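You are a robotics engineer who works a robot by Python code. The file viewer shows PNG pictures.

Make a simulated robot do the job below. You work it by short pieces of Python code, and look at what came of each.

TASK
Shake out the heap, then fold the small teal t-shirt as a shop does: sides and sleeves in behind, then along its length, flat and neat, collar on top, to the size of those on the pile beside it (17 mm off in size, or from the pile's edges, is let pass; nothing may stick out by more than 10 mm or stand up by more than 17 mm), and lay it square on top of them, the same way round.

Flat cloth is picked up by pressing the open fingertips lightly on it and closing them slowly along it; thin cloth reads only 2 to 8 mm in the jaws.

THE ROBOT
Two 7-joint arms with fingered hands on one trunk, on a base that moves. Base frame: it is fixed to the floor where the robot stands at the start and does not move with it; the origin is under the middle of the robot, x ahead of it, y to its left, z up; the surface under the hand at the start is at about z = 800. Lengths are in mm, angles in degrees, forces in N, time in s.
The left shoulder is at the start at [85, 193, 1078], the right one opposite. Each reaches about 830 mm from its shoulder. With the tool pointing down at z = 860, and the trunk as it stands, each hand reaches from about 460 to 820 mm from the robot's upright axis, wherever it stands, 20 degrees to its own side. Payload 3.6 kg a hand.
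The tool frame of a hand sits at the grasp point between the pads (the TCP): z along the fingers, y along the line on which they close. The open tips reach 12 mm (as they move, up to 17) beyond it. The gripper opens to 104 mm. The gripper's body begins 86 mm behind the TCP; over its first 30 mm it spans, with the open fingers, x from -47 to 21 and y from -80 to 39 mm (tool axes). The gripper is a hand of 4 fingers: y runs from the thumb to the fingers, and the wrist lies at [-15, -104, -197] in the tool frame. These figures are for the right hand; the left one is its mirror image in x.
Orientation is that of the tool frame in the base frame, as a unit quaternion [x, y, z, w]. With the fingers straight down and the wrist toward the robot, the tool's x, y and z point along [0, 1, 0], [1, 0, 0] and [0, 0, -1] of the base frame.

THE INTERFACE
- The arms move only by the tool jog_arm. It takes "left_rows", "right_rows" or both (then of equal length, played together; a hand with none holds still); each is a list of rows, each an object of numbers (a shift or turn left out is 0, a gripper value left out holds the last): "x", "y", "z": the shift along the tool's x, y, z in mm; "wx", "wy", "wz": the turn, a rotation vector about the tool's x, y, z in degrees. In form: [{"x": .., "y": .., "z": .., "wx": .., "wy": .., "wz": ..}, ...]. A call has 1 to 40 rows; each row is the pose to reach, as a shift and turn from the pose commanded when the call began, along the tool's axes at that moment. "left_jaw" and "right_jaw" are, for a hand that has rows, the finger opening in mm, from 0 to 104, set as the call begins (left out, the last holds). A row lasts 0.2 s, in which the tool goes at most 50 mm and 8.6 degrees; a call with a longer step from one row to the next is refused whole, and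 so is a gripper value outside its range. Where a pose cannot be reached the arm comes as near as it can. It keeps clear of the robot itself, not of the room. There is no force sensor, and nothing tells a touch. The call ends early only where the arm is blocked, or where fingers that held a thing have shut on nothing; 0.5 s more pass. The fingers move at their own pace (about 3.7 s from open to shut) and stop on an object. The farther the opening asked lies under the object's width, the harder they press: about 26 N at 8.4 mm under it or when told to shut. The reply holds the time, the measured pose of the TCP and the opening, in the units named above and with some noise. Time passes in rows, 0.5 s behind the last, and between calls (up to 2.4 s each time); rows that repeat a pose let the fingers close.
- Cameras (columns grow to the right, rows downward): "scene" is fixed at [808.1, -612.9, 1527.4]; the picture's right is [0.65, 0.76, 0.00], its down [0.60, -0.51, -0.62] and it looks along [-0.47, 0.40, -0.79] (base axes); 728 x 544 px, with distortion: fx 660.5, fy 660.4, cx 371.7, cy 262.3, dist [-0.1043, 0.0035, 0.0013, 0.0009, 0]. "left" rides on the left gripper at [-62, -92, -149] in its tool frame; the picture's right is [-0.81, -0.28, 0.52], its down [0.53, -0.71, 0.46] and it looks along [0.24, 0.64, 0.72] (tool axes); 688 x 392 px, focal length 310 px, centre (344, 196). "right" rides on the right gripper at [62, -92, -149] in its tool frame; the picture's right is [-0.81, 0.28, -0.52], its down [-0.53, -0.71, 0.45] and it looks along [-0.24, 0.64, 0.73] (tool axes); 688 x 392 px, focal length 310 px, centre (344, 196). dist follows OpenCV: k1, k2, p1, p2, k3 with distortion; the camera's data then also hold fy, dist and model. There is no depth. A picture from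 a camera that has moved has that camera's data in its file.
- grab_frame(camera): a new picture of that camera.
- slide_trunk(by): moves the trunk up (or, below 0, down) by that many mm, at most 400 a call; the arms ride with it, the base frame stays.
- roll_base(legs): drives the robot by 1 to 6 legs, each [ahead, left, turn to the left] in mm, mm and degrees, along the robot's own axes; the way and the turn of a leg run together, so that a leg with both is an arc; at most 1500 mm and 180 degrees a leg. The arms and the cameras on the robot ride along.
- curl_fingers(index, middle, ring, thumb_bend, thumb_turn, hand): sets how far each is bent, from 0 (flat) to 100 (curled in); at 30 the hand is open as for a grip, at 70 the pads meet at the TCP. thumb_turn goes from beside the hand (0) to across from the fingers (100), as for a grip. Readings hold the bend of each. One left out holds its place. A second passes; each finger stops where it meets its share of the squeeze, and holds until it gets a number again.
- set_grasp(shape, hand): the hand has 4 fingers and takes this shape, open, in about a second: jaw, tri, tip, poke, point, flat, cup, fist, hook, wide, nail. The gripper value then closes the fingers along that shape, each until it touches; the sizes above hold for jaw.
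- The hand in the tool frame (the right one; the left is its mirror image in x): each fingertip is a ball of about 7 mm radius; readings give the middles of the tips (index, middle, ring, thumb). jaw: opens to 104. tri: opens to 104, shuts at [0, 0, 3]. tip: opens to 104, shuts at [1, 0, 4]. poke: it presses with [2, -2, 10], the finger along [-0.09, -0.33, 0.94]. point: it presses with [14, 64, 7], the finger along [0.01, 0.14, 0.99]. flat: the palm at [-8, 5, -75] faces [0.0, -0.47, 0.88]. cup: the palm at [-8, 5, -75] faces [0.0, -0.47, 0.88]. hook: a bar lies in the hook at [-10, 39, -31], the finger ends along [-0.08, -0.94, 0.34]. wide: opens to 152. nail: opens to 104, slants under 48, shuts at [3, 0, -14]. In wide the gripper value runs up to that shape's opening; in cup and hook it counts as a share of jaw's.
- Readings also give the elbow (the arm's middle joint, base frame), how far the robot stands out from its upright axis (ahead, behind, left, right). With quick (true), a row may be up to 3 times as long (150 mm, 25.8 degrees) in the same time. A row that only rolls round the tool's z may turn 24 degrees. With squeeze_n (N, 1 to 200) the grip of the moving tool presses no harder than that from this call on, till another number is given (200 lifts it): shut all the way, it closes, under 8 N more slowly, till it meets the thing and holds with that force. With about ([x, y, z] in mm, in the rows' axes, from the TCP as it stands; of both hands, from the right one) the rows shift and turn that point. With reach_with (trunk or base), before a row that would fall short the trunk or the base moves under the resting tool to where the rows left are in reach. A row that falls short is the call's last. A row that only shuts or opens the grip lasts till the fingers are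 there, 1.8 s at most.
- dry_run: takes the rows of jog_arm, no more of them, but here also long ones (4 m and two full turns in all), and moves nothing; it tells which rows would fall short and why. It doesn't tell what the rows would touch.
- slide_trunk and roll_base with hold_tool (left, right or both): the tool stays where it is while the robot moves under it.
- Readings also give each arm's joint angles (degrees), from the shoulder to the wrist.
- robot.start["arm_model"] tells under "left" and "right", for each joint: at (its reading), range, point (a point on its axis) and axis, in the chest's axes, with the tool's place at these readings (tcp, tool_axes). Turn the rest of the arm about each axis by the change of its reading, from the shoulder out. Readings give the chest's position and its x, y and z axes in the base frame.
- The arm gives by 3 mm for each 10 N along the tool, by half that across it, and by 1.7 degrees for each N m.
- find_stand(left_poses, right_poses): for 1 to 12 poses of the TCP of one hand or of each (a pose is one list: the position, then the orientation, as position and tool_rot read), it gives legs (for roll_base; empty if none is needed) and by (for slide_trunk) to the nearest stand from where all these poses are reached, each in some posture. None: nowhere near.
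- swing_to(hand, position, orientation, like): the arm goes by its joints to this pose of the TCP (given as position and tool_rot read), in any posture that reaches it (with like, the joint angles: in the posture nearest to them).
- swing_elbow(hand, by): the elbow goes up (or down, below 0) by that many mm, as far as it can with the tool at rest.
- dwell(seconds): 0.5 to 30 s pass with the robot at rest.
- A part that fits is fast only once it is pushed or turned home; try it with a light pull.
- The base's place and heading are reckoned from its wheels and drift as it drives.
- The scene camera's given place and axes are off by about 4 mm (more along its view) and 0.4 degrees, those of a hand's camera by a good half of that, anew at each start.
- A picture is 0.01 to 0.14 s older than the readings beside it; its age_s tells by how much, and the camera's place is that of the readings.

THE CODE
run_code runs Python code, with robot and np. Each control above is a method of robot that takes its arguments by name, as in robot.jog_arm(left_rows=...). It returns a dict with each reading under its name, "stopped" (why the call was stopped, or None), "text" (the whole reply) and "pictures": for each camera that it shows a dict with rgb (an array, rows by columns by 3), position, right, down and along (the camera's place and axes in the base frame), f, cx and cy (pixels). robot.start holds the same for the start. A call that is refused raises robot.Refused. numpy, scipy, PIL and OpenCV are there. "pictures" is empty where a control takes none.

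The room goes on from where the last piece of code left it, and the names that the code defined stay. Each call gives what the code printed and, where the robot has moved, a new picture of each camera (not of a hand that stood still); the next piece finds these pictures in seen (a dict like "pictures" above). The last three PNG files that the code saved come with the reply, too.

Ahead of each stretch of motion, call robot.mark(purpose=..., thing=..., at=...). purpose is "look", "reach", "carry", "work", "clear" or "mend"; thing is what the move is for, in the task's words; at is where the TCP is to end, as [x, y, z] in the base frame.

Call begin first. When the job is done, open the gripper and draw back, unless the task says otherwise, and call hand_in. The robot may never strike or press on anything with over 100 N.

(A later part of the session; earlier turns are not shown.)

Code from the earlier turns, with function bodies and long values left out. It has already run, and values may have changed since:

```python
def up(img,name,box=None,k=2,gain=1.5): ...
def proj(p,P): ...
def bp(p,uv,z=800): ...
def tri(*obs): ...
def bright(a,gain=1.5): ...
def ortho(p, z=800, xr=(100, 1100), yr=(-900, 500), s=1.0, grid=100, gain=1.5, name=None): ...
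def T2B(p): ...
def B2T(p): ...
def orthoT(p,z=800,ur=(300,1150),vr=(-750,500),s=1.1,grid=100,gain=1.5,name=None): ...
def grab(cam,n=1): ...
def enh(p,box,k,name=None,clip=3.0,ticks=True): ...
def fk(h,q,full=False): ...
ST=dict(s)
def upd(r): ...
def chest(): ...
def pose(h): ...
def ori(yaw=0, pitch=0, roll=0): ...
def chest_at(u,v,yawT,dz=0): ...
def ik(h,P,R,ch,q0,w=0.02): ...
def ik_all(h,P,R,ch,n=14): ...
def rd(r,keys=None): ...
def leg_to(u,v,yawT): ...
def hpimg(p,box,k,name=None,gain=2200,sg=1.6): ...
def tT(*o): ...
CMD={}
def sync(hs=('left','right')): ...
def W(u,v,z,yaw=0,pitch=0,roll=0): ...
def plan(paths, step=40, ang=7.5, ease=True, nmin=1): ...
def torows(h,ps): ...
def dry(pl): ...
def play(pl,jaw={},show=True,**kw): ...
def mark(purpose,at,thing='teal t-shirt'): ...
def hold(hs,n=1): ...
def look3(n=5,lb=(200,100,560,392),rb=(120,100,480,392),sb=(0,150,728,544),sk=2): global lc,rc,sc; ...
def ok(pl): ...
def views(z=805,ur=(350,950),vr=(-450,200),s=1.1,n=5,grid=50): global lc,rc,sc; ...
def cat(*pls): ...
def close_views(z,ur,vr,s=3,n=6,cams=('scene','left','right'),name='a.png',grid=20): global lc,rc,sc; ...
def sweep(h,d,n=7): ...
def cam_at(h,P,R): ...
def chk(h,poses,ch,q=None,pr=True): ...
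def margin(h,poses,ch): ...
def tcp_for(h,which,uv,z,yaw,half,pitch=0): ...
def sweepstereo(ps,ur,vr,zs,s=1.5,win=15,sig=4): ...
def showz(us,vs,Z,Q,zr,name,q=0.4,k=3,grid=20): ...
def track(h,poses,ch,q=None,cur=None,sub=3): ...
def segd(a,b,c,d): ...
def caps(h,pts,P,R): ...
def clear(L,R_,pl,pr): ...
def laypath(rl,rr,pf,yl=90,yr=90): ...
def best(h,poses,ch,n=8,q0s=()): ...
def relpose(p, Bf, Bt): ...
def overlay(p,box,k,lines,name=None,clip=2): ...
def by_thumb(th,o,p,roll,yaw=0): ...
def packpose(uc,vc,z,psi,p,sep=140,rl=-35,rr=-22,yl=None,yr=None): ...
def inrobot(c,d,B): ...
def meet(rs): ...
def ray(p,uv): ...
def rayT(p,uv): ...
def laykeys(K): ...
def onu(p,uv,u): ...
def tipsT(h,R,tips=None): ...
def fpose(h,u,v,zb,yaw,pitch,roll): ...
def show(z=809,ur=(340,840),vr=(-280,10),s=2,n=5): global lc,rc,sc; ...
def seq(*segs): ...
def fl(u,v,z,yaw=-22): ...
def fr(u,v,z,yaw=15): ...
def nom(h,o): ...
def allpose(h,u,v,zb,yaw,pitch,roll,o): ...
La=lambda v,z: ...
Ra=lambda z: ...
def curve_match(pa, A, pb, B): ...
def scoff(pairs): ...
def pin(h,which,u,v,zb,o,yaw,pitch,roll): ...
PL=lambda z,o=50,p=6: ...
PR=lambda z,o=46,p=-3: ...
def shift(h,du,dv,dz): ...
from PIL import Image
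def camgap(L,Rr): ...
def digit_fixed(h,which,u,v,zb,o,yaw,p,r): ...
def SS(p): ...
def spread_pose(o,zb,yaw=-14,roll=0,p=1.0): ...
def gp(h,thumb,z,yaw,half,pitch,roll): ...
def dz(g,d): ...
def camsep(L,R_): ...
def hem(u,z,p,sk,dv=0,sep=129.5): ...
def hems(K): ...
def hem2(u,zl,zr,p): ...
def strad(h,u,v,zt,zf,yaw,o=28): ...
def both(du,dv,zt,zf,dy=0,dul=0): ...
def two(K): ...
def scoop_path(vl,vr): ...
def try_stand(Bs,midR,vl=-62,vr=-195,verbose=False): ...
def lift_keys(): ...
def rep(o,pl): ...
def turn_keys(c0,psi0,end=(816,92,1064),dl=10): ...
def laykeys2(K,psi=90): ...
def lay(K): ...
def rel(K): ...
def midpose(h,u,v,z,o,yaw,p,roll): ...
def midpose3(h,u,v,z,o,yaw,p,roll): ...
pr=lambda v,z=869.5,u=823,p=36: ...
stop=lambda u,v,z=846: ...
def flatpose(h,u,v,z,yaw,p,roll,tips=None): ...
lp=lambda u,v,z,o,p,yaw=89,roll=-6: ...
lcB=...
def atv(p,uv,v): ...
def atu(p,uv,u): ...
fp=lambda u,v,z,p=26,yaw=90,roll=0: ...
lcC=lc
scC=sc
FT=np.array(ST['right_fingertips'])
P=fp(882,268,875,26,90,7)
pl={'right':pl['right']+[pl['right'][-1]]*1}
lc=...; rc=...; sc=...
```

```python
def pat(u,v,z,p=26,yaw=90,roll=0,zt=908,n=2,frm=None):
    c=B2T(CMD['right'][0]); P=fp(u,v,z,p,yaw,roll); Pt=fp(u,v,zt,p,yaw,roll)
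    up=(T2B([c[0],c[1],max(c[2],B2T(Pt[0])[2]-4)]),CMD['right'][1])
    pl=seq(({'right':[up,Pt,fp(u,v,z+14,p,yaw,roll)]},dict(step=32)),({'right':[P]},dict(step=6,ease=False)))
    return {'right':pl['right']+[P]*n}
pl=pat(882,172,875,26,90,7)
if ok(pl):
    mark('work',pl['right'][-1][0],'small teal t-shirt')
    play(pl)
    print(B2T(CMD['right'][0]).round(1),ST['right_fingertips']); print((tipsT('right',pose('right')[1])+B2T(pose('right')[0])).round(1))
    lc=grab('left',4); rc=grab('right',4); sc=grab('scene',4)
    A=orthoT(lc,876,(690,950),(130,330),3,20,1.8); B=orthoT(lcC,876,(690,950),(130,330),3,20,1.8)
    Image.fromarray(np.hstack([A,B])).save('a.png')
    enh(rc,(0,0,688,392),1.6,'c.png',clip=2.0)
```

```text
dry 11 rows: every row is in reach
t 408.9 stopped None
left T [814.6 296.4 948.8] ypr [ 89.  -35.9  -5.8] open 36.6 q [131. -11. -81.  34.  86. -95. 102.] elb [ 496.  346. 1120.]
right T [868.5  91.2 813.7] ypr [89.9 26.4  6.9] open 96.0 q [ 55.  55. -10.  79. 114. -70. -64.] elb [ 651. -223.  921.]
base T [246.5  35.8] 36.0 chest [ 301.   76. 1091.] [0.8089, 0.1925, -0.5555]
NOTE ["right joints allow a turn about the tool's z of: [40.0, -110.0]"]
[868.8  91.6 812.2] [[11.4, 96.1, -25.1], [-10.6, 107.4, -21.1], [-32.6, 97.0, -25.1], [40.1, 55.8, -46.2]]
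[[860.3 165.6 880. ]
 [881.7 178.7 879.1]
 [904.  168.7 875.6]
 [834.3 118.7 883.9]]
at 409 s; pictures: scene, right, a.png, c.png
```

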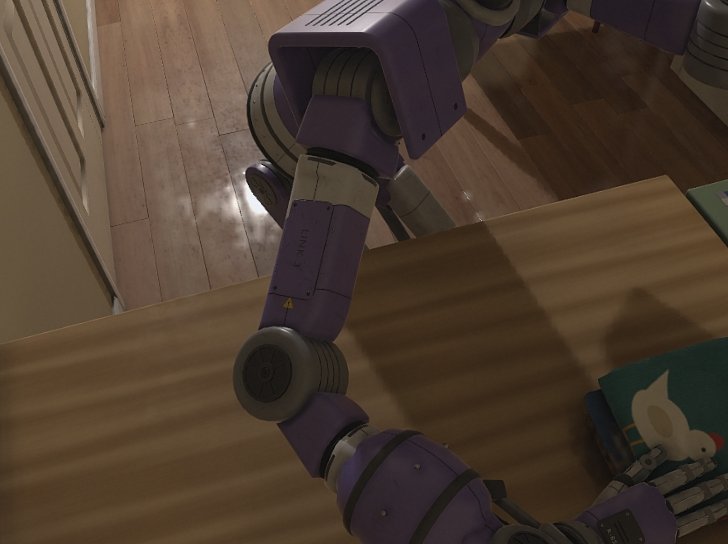

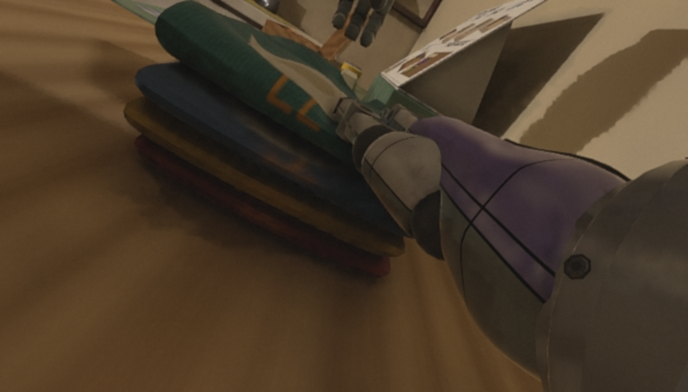

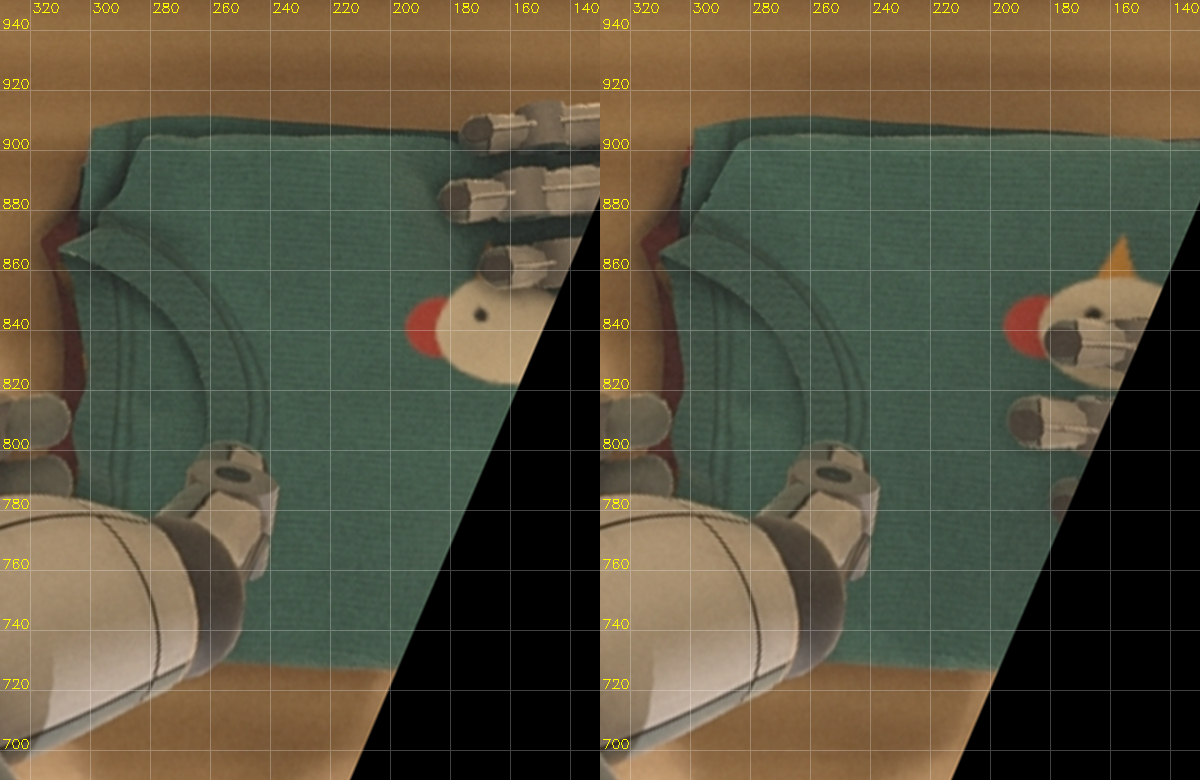

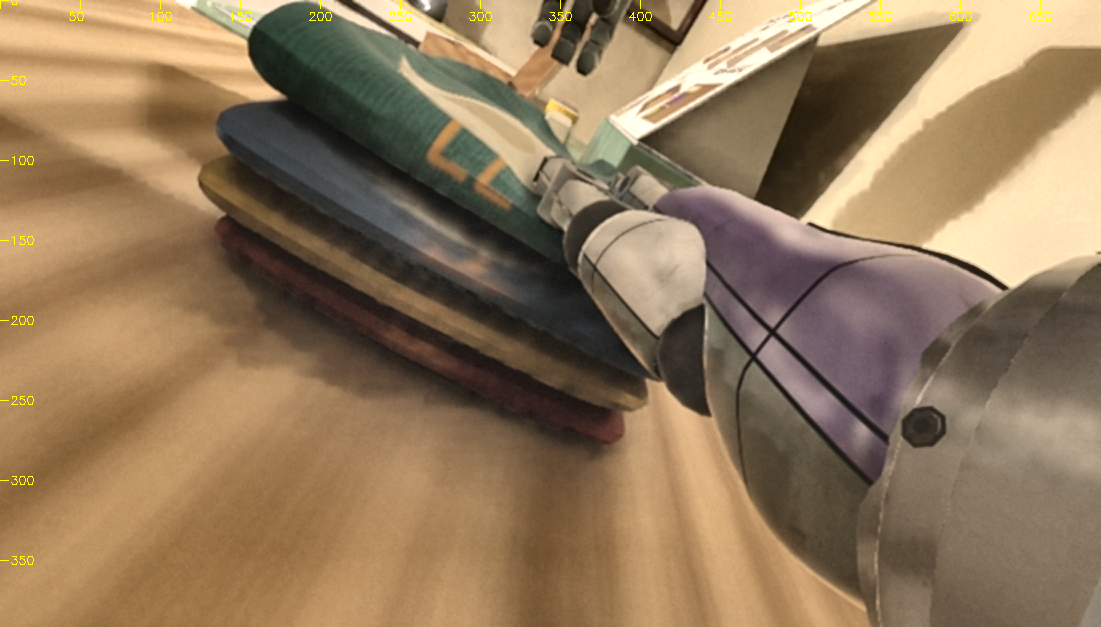

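```python
rcD=rc
enh(rc,(70,0,370,150),3.6,'b.png',clip=2.0)
print(B2T(rc['position']))
for uv in [(190,1),(205,2),(225,10),(245,17),(262,30)]: print(uv,atu(rc,uv,745),atu(rc,uv,755))
pl=pat(760,178,875,26,90,0)
if ok(pl):
    mark('work',pl['right'][-1][0],'small teal t-shirt')
    play(pl)
    print(B2T(CMD['right'][0]).round(1),ST['right_fingertips']); print((tipsT('right',pose('right')[1])+B2T(pose('right')[0])).round(1))
    lc=grab('left',4); rc=grab('right',4); sc=grab('scene',4)
    a=enh(sc,(580,320,728,544),4,clip=2.0); b=enh(scC,(580,320,728,544),4,clip=2.0)
    Image.fromarray(np.hstack([a,b])).save('a.png')
    A=orthoT(lc,876,(690,950),(130,330),3,20,1.8); B=orthoT(lcC,876,(690,950),(130,330),3,20,1.8)
    Image.fromarray(np.hstack([A,B])).save('c.png')
```

```text
[825.57555447 -59.92715456 912.2       ]
(190, 1) [745.  101.6 892.5] [755.   81.5 894.9]
(205, 2) [745.  115.2 894.1] [755.   93.4 896.4]
(225, 10) [745.  140.  893.5] [755.  115.2 895.8]
(245, 17) [745.  172.9 893.3] [755.  144.  895.6]
(262, 30) [745.  217.9 888. ] [755.  183.4 891. ]
dry 12 rows: every row is in reach
t 412.2 stopped None
left T [814.6 296.2 948.8] ypr [ 89.  -35.9  -5.8] open 36.6 q [130. -11. -81.  34.  86. -95. 102.] elb [ 496.  346. 1121.]
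right T [748.9  98.3 813.1] ypr [90.1 26.6  0.1] open 0.0 q [ 16.  62.  10. 117. 109. -45. -54.] elb [ 579. -305.  938.]
base T [246.5  35.8] 36.0 chest [ 301.   76. 1092.] [0.8096, 0.1927, -0.5545]
NOTE ["right joints allow a turn about the tool's z of: [20.0, -170.0]"]
[749.4  98.2 810.9] [[11.3, 96.4, -24.0], [-10.5, 106.7, -20.4], [-32.6, 97.0, -25.1], [40.1, 55.8, -46.2]]
[[737.5 173.7 877.8]
 [759.3 184.6 879.1]
 [781.4 173.9 879. ]
 [708.8 127.4 879.4]]
at 412 s; pictures: scene, right, b.png, a.png, c.png
```

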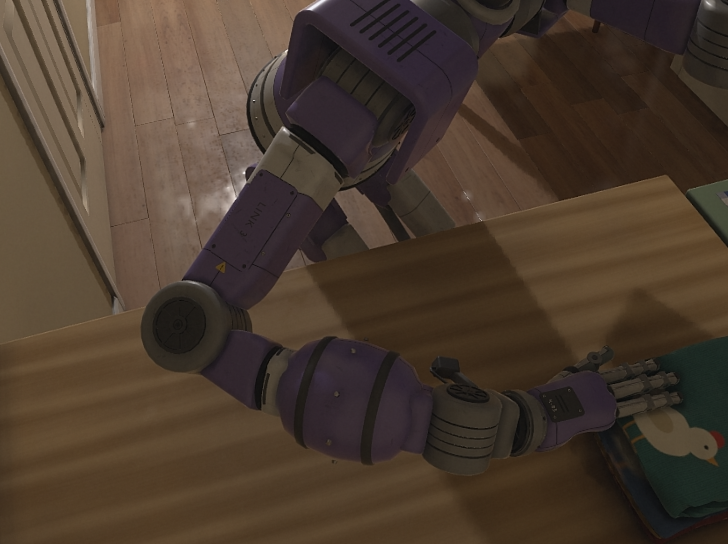

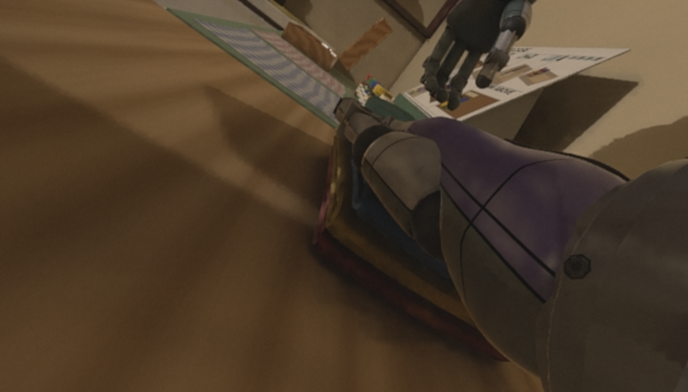

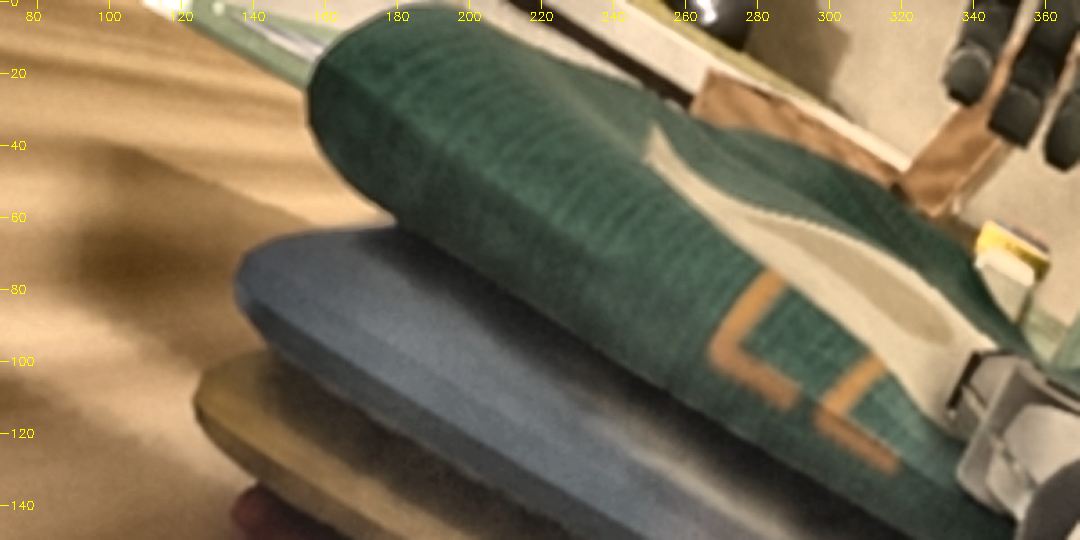

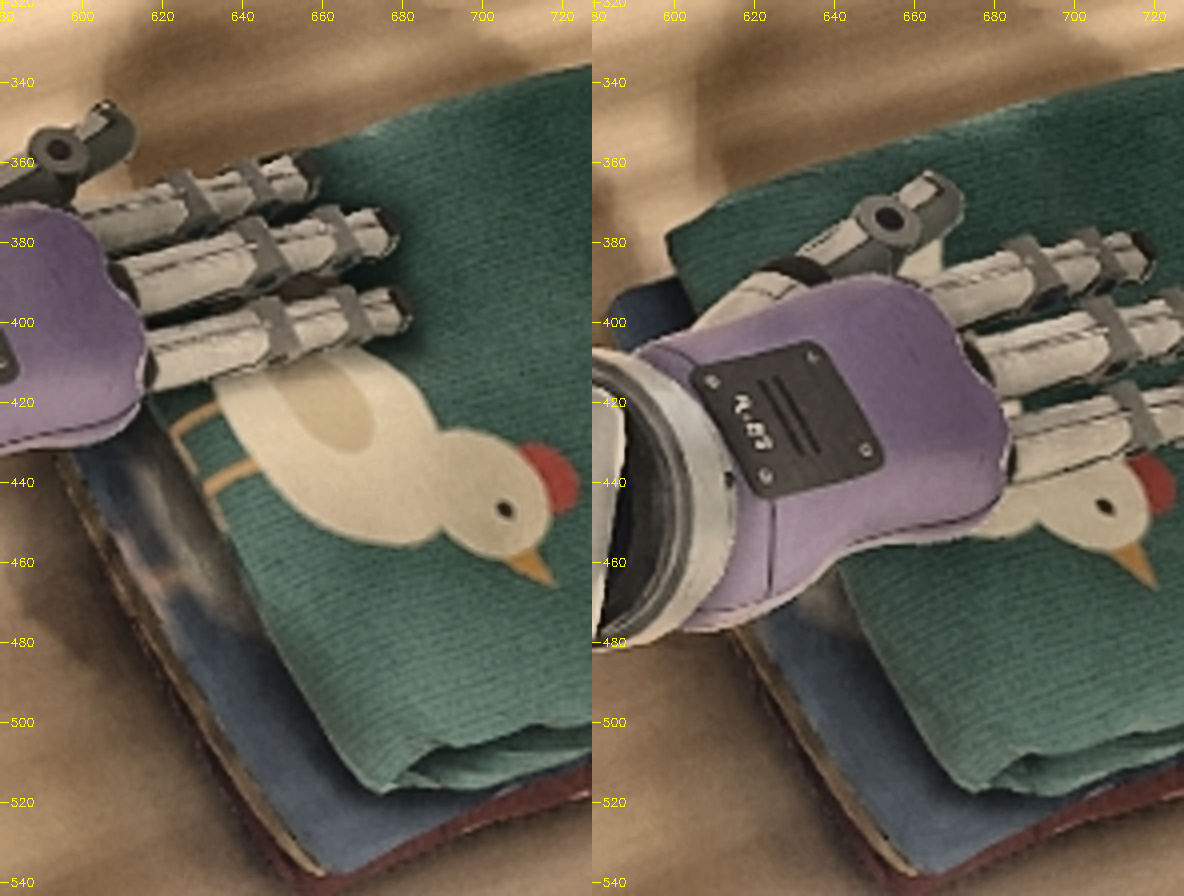

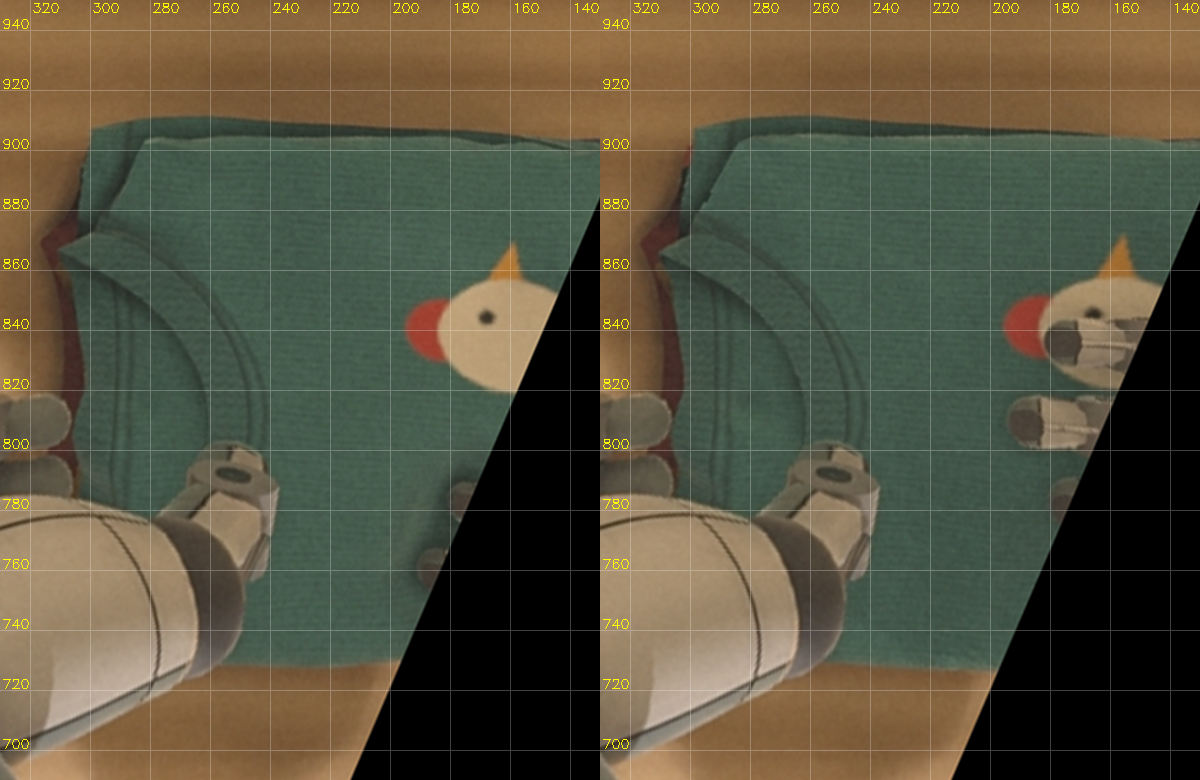

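```python
print('beak',tT((SS(sc),(718,466)),(lc,tuple(proj(lc,T2B([869.3,159.3,876])).round(1)))))
a=enh(sc,(600,410,660,480),9,clip=2.0); b=enh(rcD,(250,70,330,190),5.25,clip=2.0)
Image.fromarray(np.hstack([a,b[:a.shape[0]]])).save('a.png')
print(a.shape,b.shape)
```

```text
beak (array([867.4, 164.3, 884.9]), array([1.6, 1.6]))
(630, 540, 3) (630, 420, 3)
at 412 s; pictures: a.png
```

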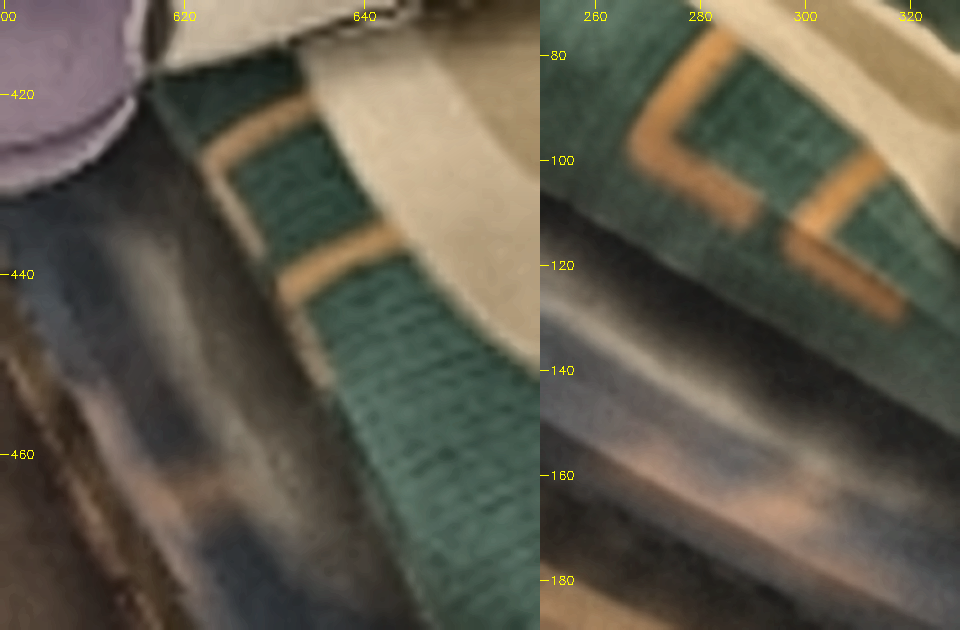

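```python
print('teal heel1',tT((SS(sc),(621.8,427.5)),(rcD,(266.5,98))))
print('teal heel2',tT((SS(sc),(630.3,442.5)),(rcD,(296,116))))
print('teal toe2',tT((SS(sc),(635.7,452)),(rcD,(318,130))))
print('blue leg/foot',tT((SS(sc),(618,466)),(rcD,(292,167.5))))
print('blue foot end',tT((SS(sc),(609,454)),(rcD,(265,156))))
```

```text
teal heel1 (array([792.2,  96.4, 872.7]), array([1.8, 1.8]))
teal heel2 (array([809.4,  96.3, 872.3]), array([1.1, 1.1]))
teal toe2 (array([821.4,  96.2, 872. ]), array([1.9, 1.9]))
blue leg/foot (array([821.6,  80. , 853.2]), array([0.5, 0.5]))
blue foot end (array([807.3,  77.4, 853.1]), array([0.4, 0.4]))
at 412 s; pictures: none, as the robot has not moved
```

```python
sc0,lc0=sc,lc
FT=np.array([[11.4,96.2,-24.0],[-10.4,105.3,-20.0],[-32.6,97.5,-24.0],[39.8,55.5,-47.1]])
L=[lp(811,326,925,50,-38),lp(812,338,895,66,-41),lp(812,338,866,78,-42),stop(812,331,847)]
Rr=[fp(764,180,905,25),fp(795,205,912,21),fp(816,220,900,17),fp(817,222,882,16)]
pl=plan({'left':L,'right':Rr},step=14,ang=5)
p2=seq((two(list(zip(L,Rr))),dict(step=14,ang=5)),({'left':[L[-1]],'right':[fp(817,222,873,16)]},dict(step=4,ease=False)))
print(len(p2['left']),camsep(L[-1],Rr[-1]))
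if ok(p2):
    mark('reach',p2['right'][-1][0],'small teal t-shirt')
    play(p2,{'left':85})
    print(B2T(CMD['right'][0]).round(1),ST['right_fingertips']); print((tipsT('right',pose('right')[1])+B2T(pose('right')[0])).round(1))
    print((tipsT('left',pose('left')[1])+B2T(pose('left')[0])).round(1))
    lc=grab('left',4); rc=grab('right',4); sc=grab('scene',4)
    orthoT(lc,872,(690,950),(130,370),3,20,1.8,'a.png')
    enh(rc,(130,30,460,362),3,'c.png',clip=3.0)
```

```text
13 367
dry 13 rows: every row is in reach
t 415.5 stopped None
left T [820.7 296.4 883.3] ypr [ 88.8 -42.1  -5.9] open 84.8 q [122. -11. -79.  30.  85. -89.  98.] elb [ 498.  346. 1080.]
right T [806.1 132.2 825.6] ypr [90.  16.9 -0.2] open 0.0 q [ 51.  64. -17. 106.  98. -54. -40.] elb [ 646. -253.  950.]
base T [246.5  35.8] 36.0 chest [ 301.   76. 1092.] [0.8096, 0.1927, -0.5545]
NOTE ["left joints allow a turn about the tool's z of: [130.0, 0.0]", "right joints allow a turn about the tool's z of: [170.0, -160.0]"]
[806.5 132.4 823.7] [[10.7, 97.3, -26.0], [-11.7, 107.5, -20.6], [-32.6, 97.0, -25.1], [40.1, 55.8, -46.2]]
[[795.3 217.8 878.8]
 [817.7 229.1 876.6]
 [838.6 217.7 877.9]
 [765.8 172.2 885.9]]
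[[827.2 330.  848.9]
 [810.1 329.4 846.9]
 [793.3 331.6 847.9]
 [819.6 257.2 914.4]]
at 415 s; pictures: scene, right, left, a.png, c.png
```

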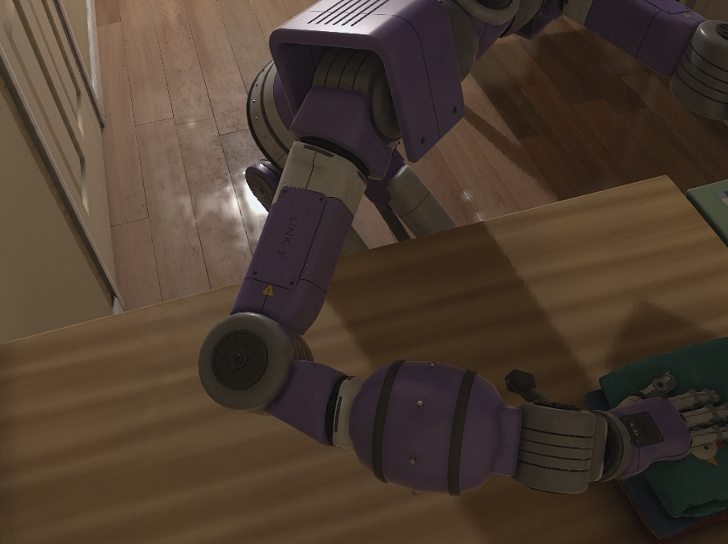

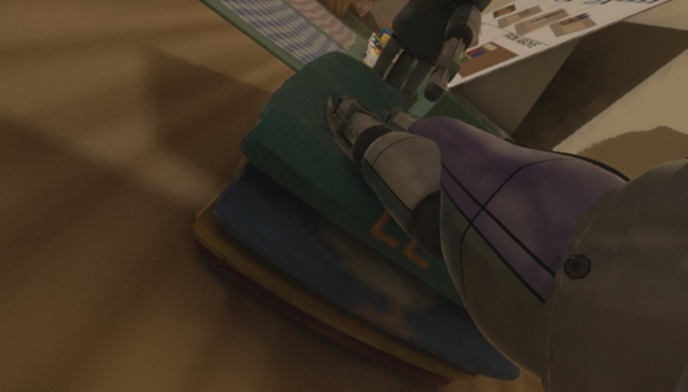

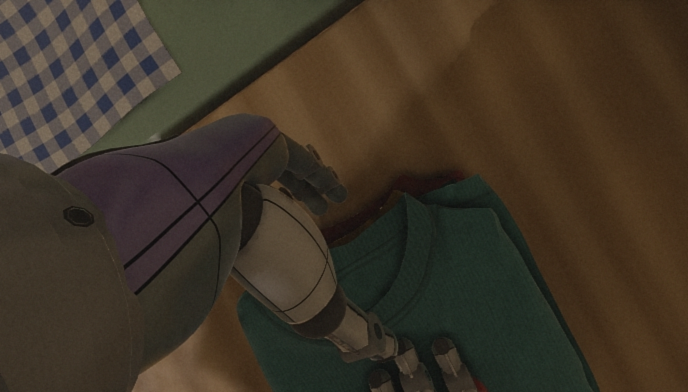

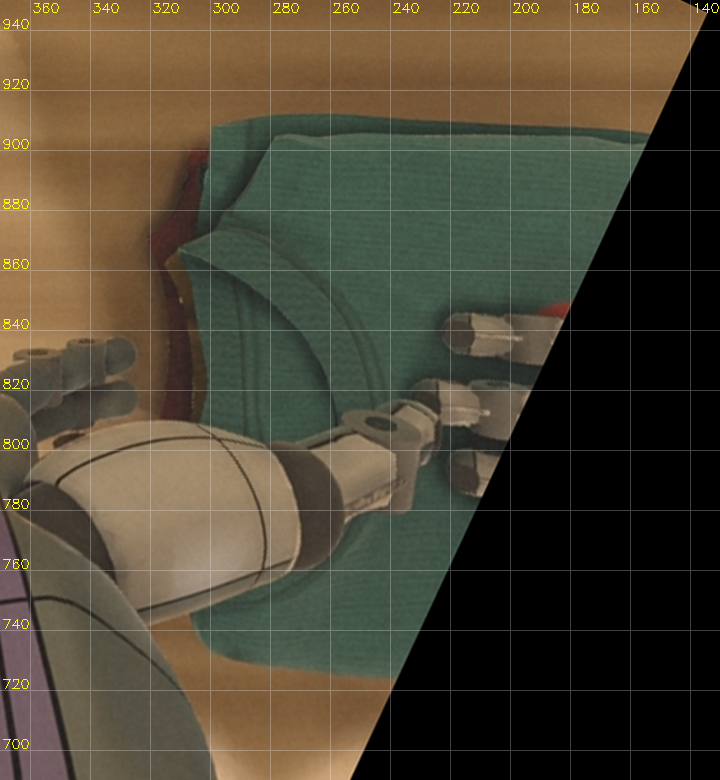

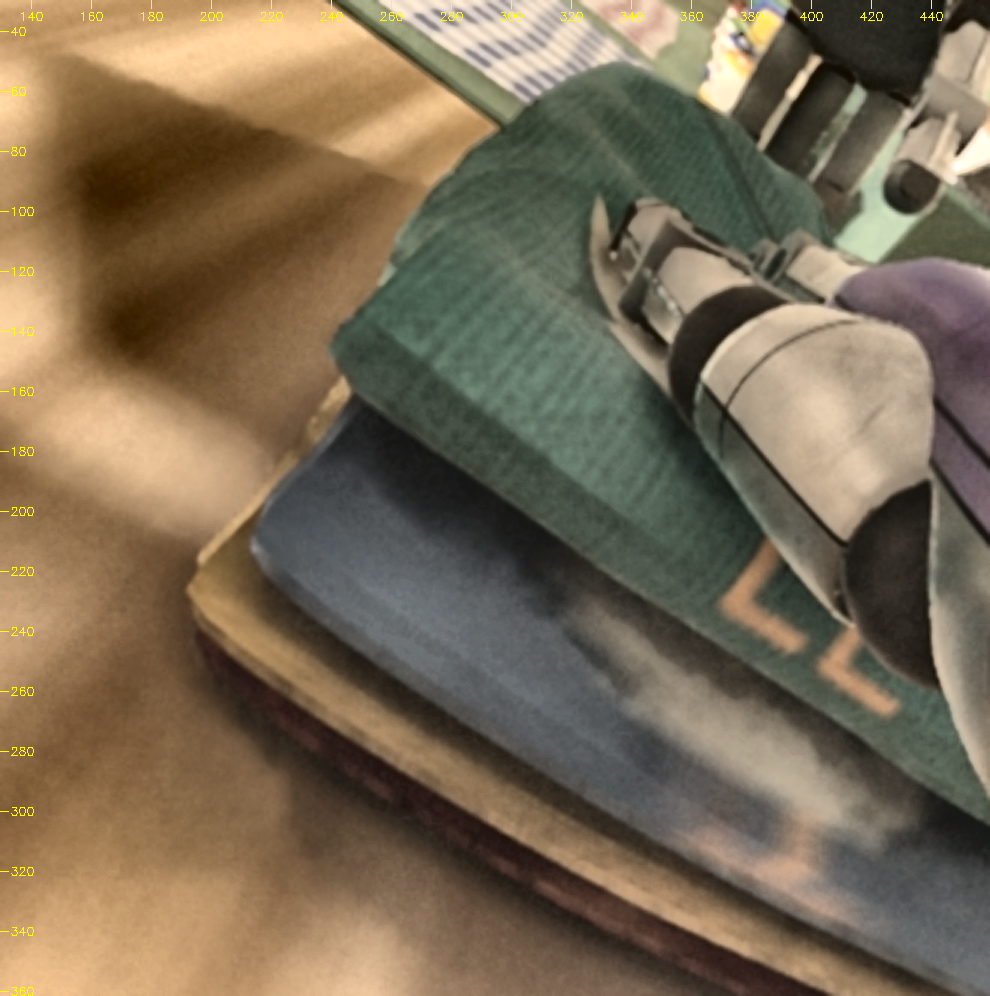

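```python
sc1,lc1,rc1=sc,lc,rc
pl=plan({'right':[fp(817,233,872.5,16)]},step=4,ease=False)
if ok(pl):
    mark('work',pl['right'][-1][0],'small teal t-shirt')
    play(pl)
    print(B2T(CMD['right'][0]).round(1),ST['right_fingertips']); print((tipsT('right',pose('right')[1])+B2T(pose('right')[0])).round(1))
    lc=grab('left',4); rc=grab('right',4); sc=grab('scene',4)
    A=orthoT(lc,872,(690,950),(150,350),3,20,1.8); B=orthoT(lc1,872,(690,950),(150,350),3,20,1.8)
    Image.fromarray(np.hstack([A,B])).save('a.png')
    a=enh(sc,(580,320,728,544),4,clip=2.0); b=enh(sc1,(580,320,728,544),4,clip=2.0)
    Image.fromarray(np.hstack([a,b])).save('b.png')
    A=orthoT(rc,866,(690,950),(50,200),3,20,1.8); B=orthoT(rc1,866,(690,950),(50,200),3,20,1.8)
    Image.fromarray(np.hstack([A,B])).save('c.png')
```

```text
dry 3 rows: every row is in reach
t 416.4 stopped None
left T [820.8 296.2 883.3] ypr [ 88.9 -42.   -5.9] open 84.8 q [122. -11. -79.  30.  84. -89.  98.] elb [ 498.  346. 1080.]
right T [806.1 143.1 825.7] ypr [90.  17.2 -0.2] open 96.0 q [ 53.  62. -18. 106.  96. -55. -39.] elb [ 649. -244.  944.]
base T [246.5  35.8] 36.0 chest [ 301.   76. 1092.] [0.8096, 0.1927, -0.5545]
NOTE ["right joints allow a turn about the tool's z of: [170.0, -160.0]"]
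[806.5 143.4 823.2] [[12.7, 96.4, -25.2], [-11.7, 105.8, -19.2], [-33.3, 96.5, -23.1], [40.1, 55.8, -46.2]]
[[793.2 227.7 878.2]
 [817.6 238.5 875.3]
 [839.2 228.4 876.4]
 [765.8 182.8 886.1]]
at 417 s; pictures: scene, right, a.png, b.png, c.png
```

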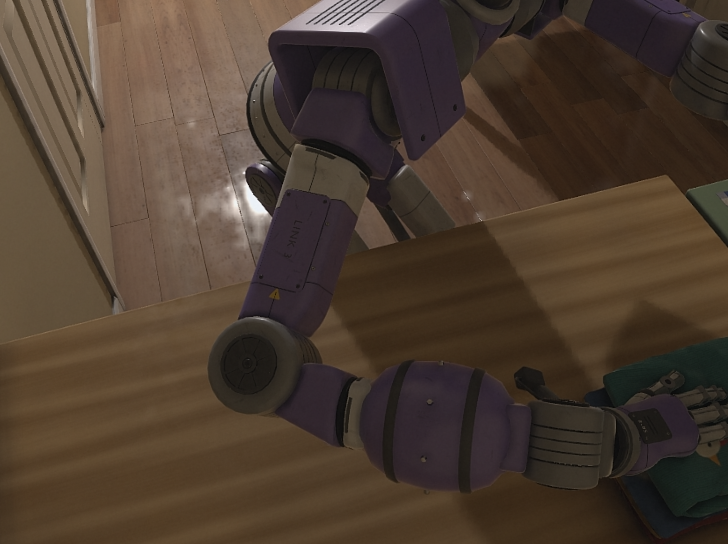

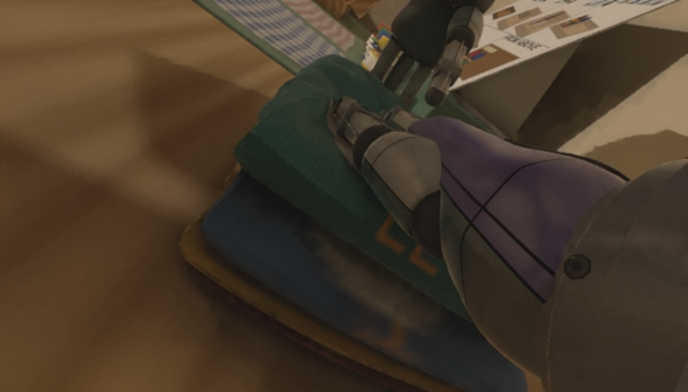

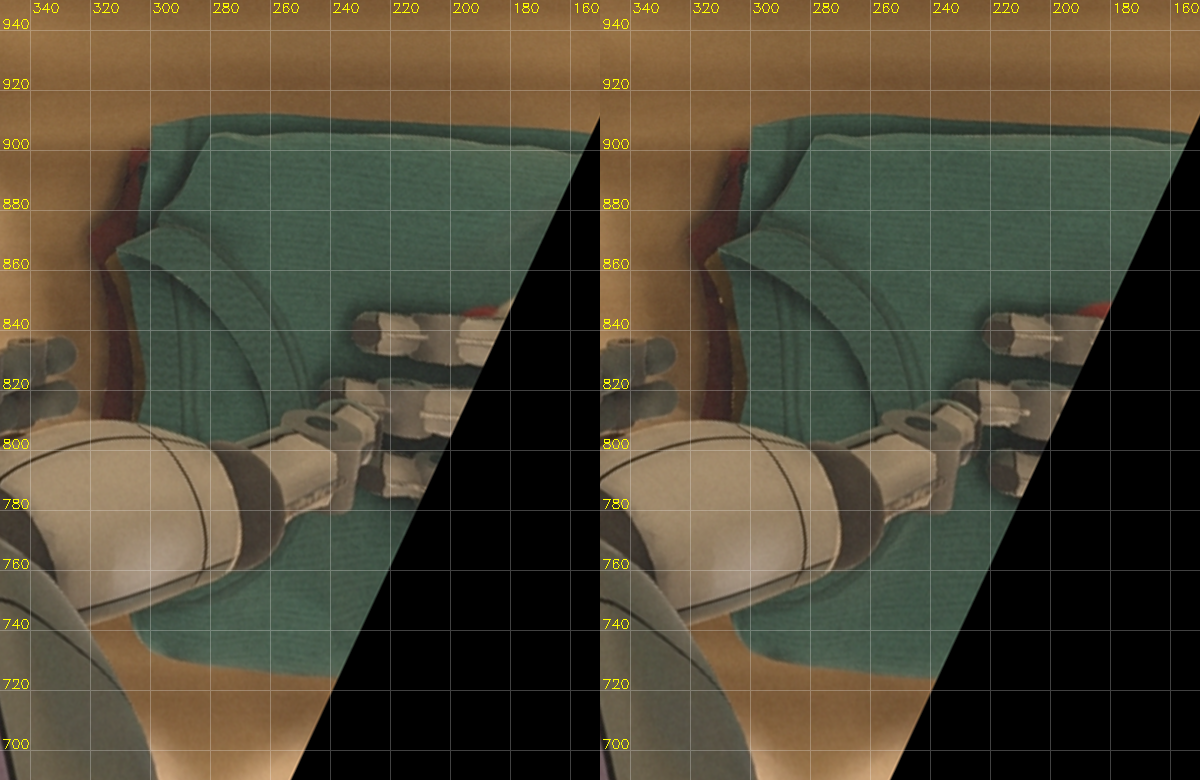

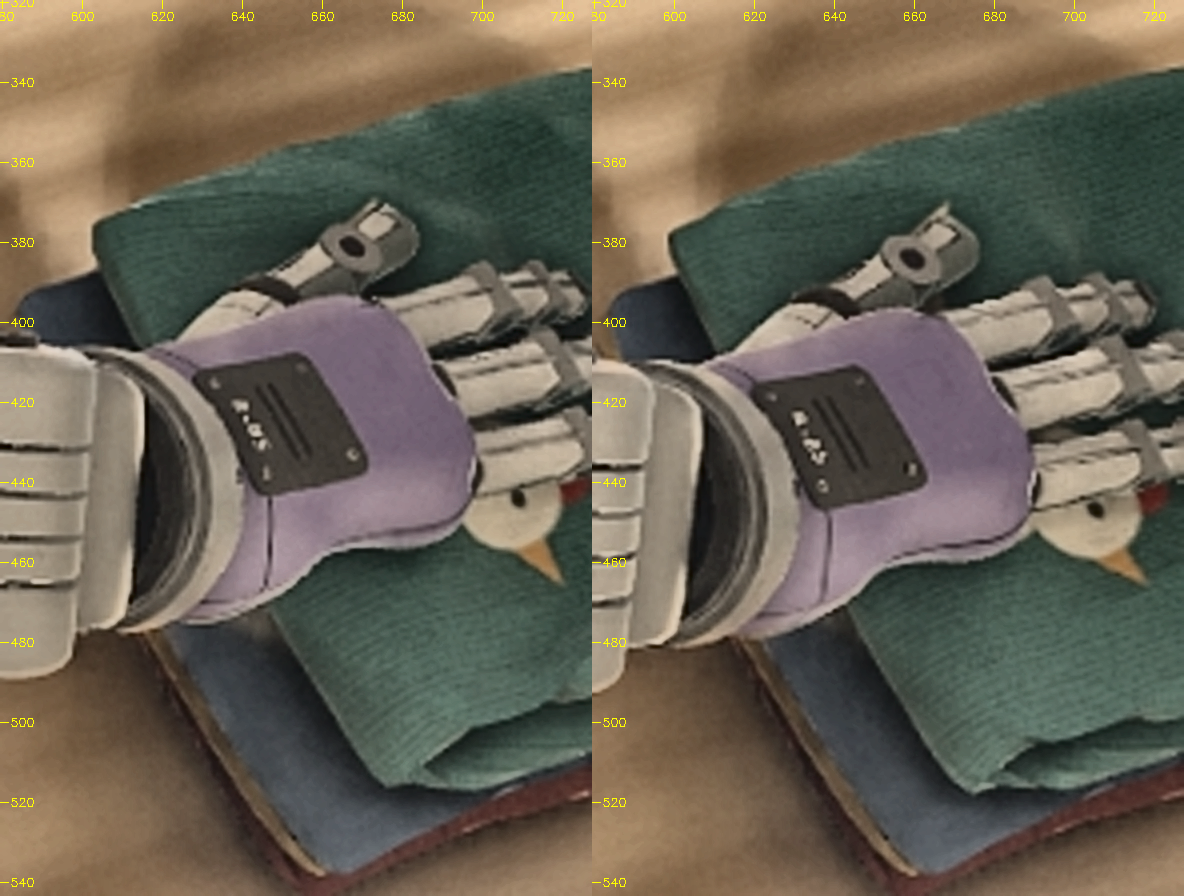

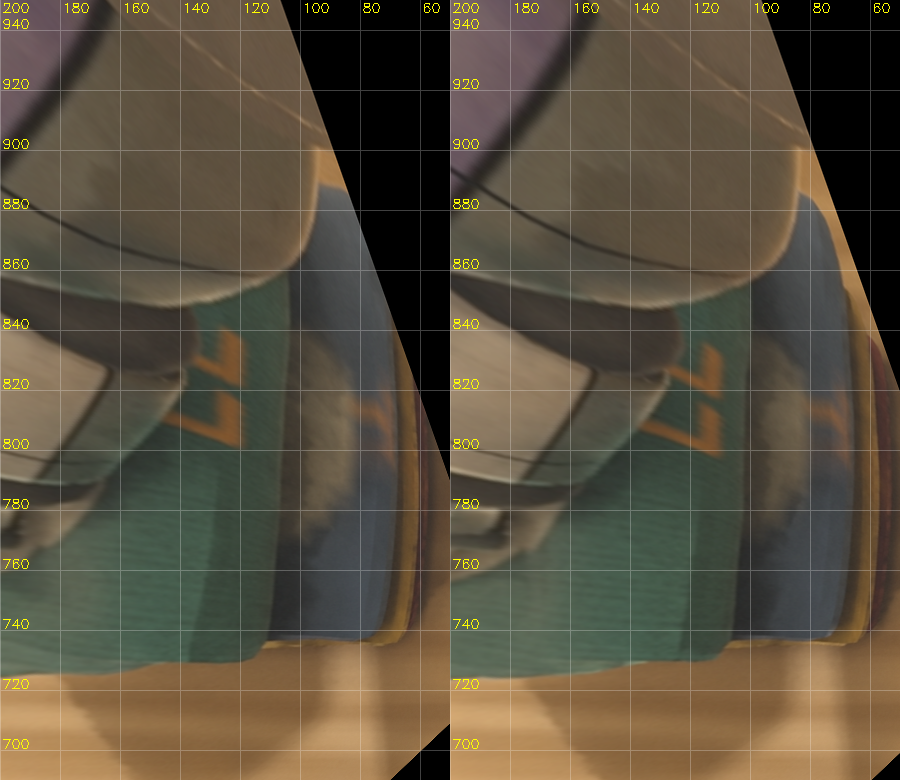

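```python
enh(lcB,(330,180,450,290),8,'a.png',clip=4.0)
print(B2T(lcB['position']))
for z in (865,875,885,895): print(z,B2T(bp(lcB,(374,247.5),z)).round(0))
enh(lc,(320,160,520,330),5,'b.png',clip=4.0)
```

```text
[ 862.51117529  196.1508412  1056.8       ]
865 [829. 294. 865.]
875 [831. 289. 875.]
885 [832. 284. 885.]
895 [834. 279. 895.]
at 417 s; pictures: a.png, b.png
```

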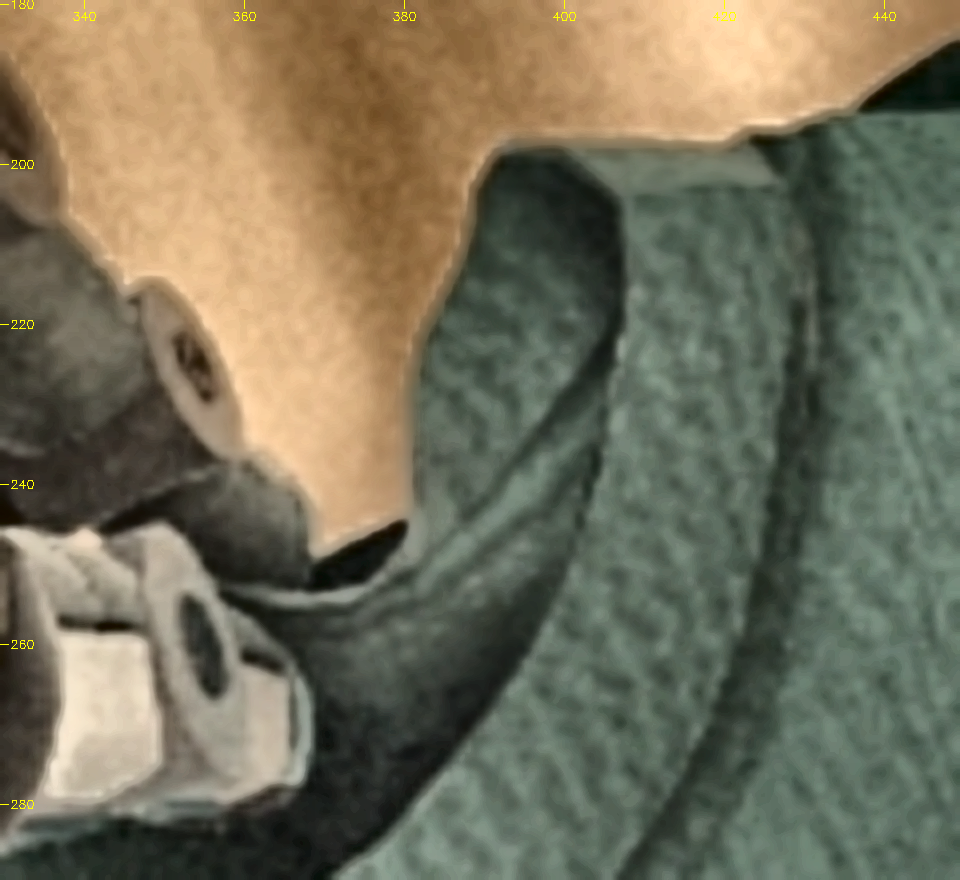

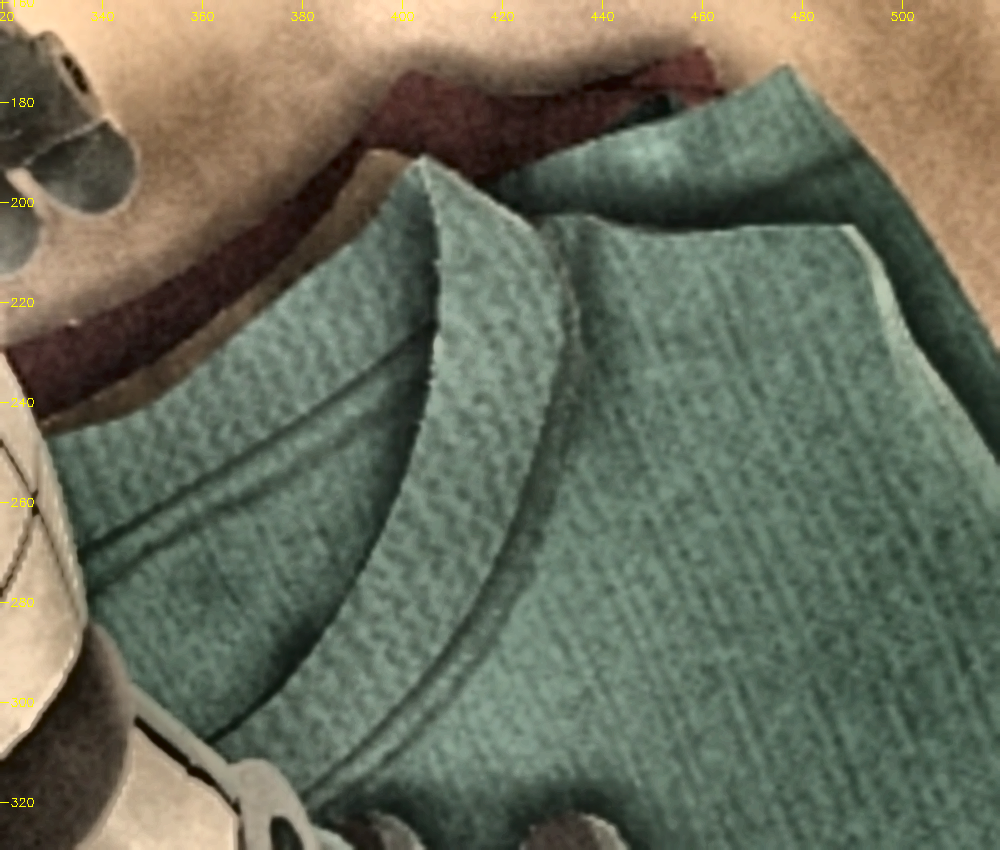

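```python
POD=np.array([27,3,-75.])
def across(v,zb,yaw=18,p=26,roll=0,umid=880):
    R=ori(yaw,p,roll); t=tipsT('right',R,FT)[1]
    return W(umid-t[0],v-t[1],zb+7-t[2],yaw,p,roll)
def info(P):
    o=B2T(P[0]); print('tcp',o.round(0),'tips',(tipsT('right',P[1],FT)+o).round(0).tolist(),'pod',B2T(P[0]+P[1].apply(POD)).round(0),'cam',B2T(P[0]+P[1].apply([62,-92,-149])).round(0))
P=across(112,875); info(P)
path=[fp(817,231,900,18),fp(835,195,918,22,70),fp(865,140,920,25,38),across(112,903),across(112,875),across(180,875),across(250,875)]
pl=plan({'right':path}); ok(pl)
print([camsep(CMD['left'],q) for q in pl['right']])
```

```text
tcp [795.  95. 818.] tips [[864.0, 130.0, 882.0], [880.0, 112.0, 882.0], [879.0, 88.0, 882.0], [811.0, 142.0, 885.0]] pod [758. 112. 887.] cam [635. 109. 911.]
dry 16 rows: every row is in reach
[358, 363, 374, 382, 383, 382, 379, 374, 365, 356, 345, 351, 328, 309, 294, 289]
at 417 s; pictures: scene
```

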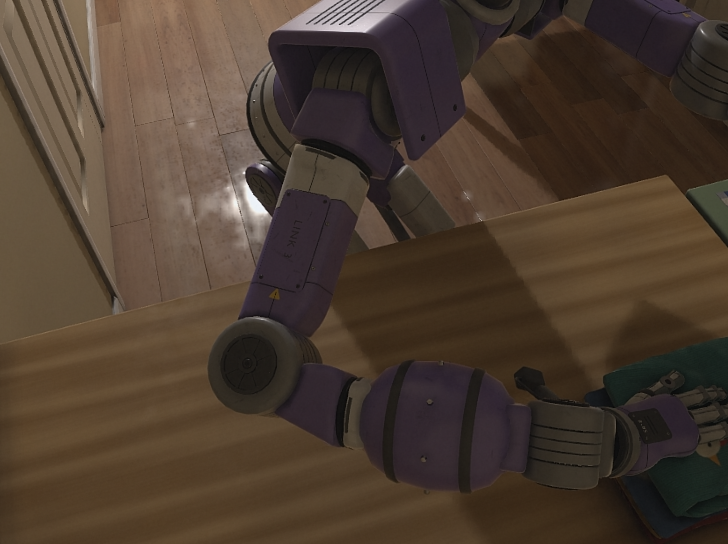

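```python
path=[fp(817,228,892,18),fp(835,195,916,22,70),fp(865,140,918,25,38),across(112,902)]
pl=plan({'right':path})
if ok(pl):
    mark('reach',pl['right'][-1][0],'small teal t-shirt')
    play(pl)
    lc=grab('left',4); rc=grab('right',4); sc=grab('scene',4)
    A=orthoT(lc,872,(690,950),(150,350),3,20,1.8); B=orthoT(lc1,872,(690,950),(150,350),3,20,1.8)
    Image.fromarray(np.hstack([A,B])).save('a.png')
    a=enh(sc,(580,320,728,544),4,clip=2.0); b=enh(sc0,(580,320,728,544),4,clip=2.0)
    Image.fromarray(np.hstack([a,b])).save('b.png')
    enh(rc,(0,0,688,392),1.6,'c.png',clip=2.0)
```

```text
dry 12 rows: every row is in reach
t 420.3 stopped stopped in row 12 (right hand): the arm was blocked; the commanded pose is now the measured one
left T [820.9 296.4 883. ] ypr [ 88.8 -42.1  -5.9] open 84.8 q [123. -11. -79.  30.  85. -90.  98.] elb [ 497.  347. 1080.]
right T [794.8  94.  849.5] ypr [24.1 25.8 -0.4] open 96.0 q [ 29.  50.  -7. 144.   5. -77.  53.] elb [ 578. -256.  877.]
base T [246.5  35.8] 36.0 chest [ 302.   76. 1091.] [0.8089, 0.1926, -0.5555]
NOTE ["right joints allow a turn about the tool's z of: [110.0, -280.0]", 'stopped in row 12 (right hand): the arm was blocked; the commanded pose is now the measured one']
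  off right [-0.3 -1.4  4.6]
at 420 s; pictures: scene, right, a.png, b.png, c.png
```

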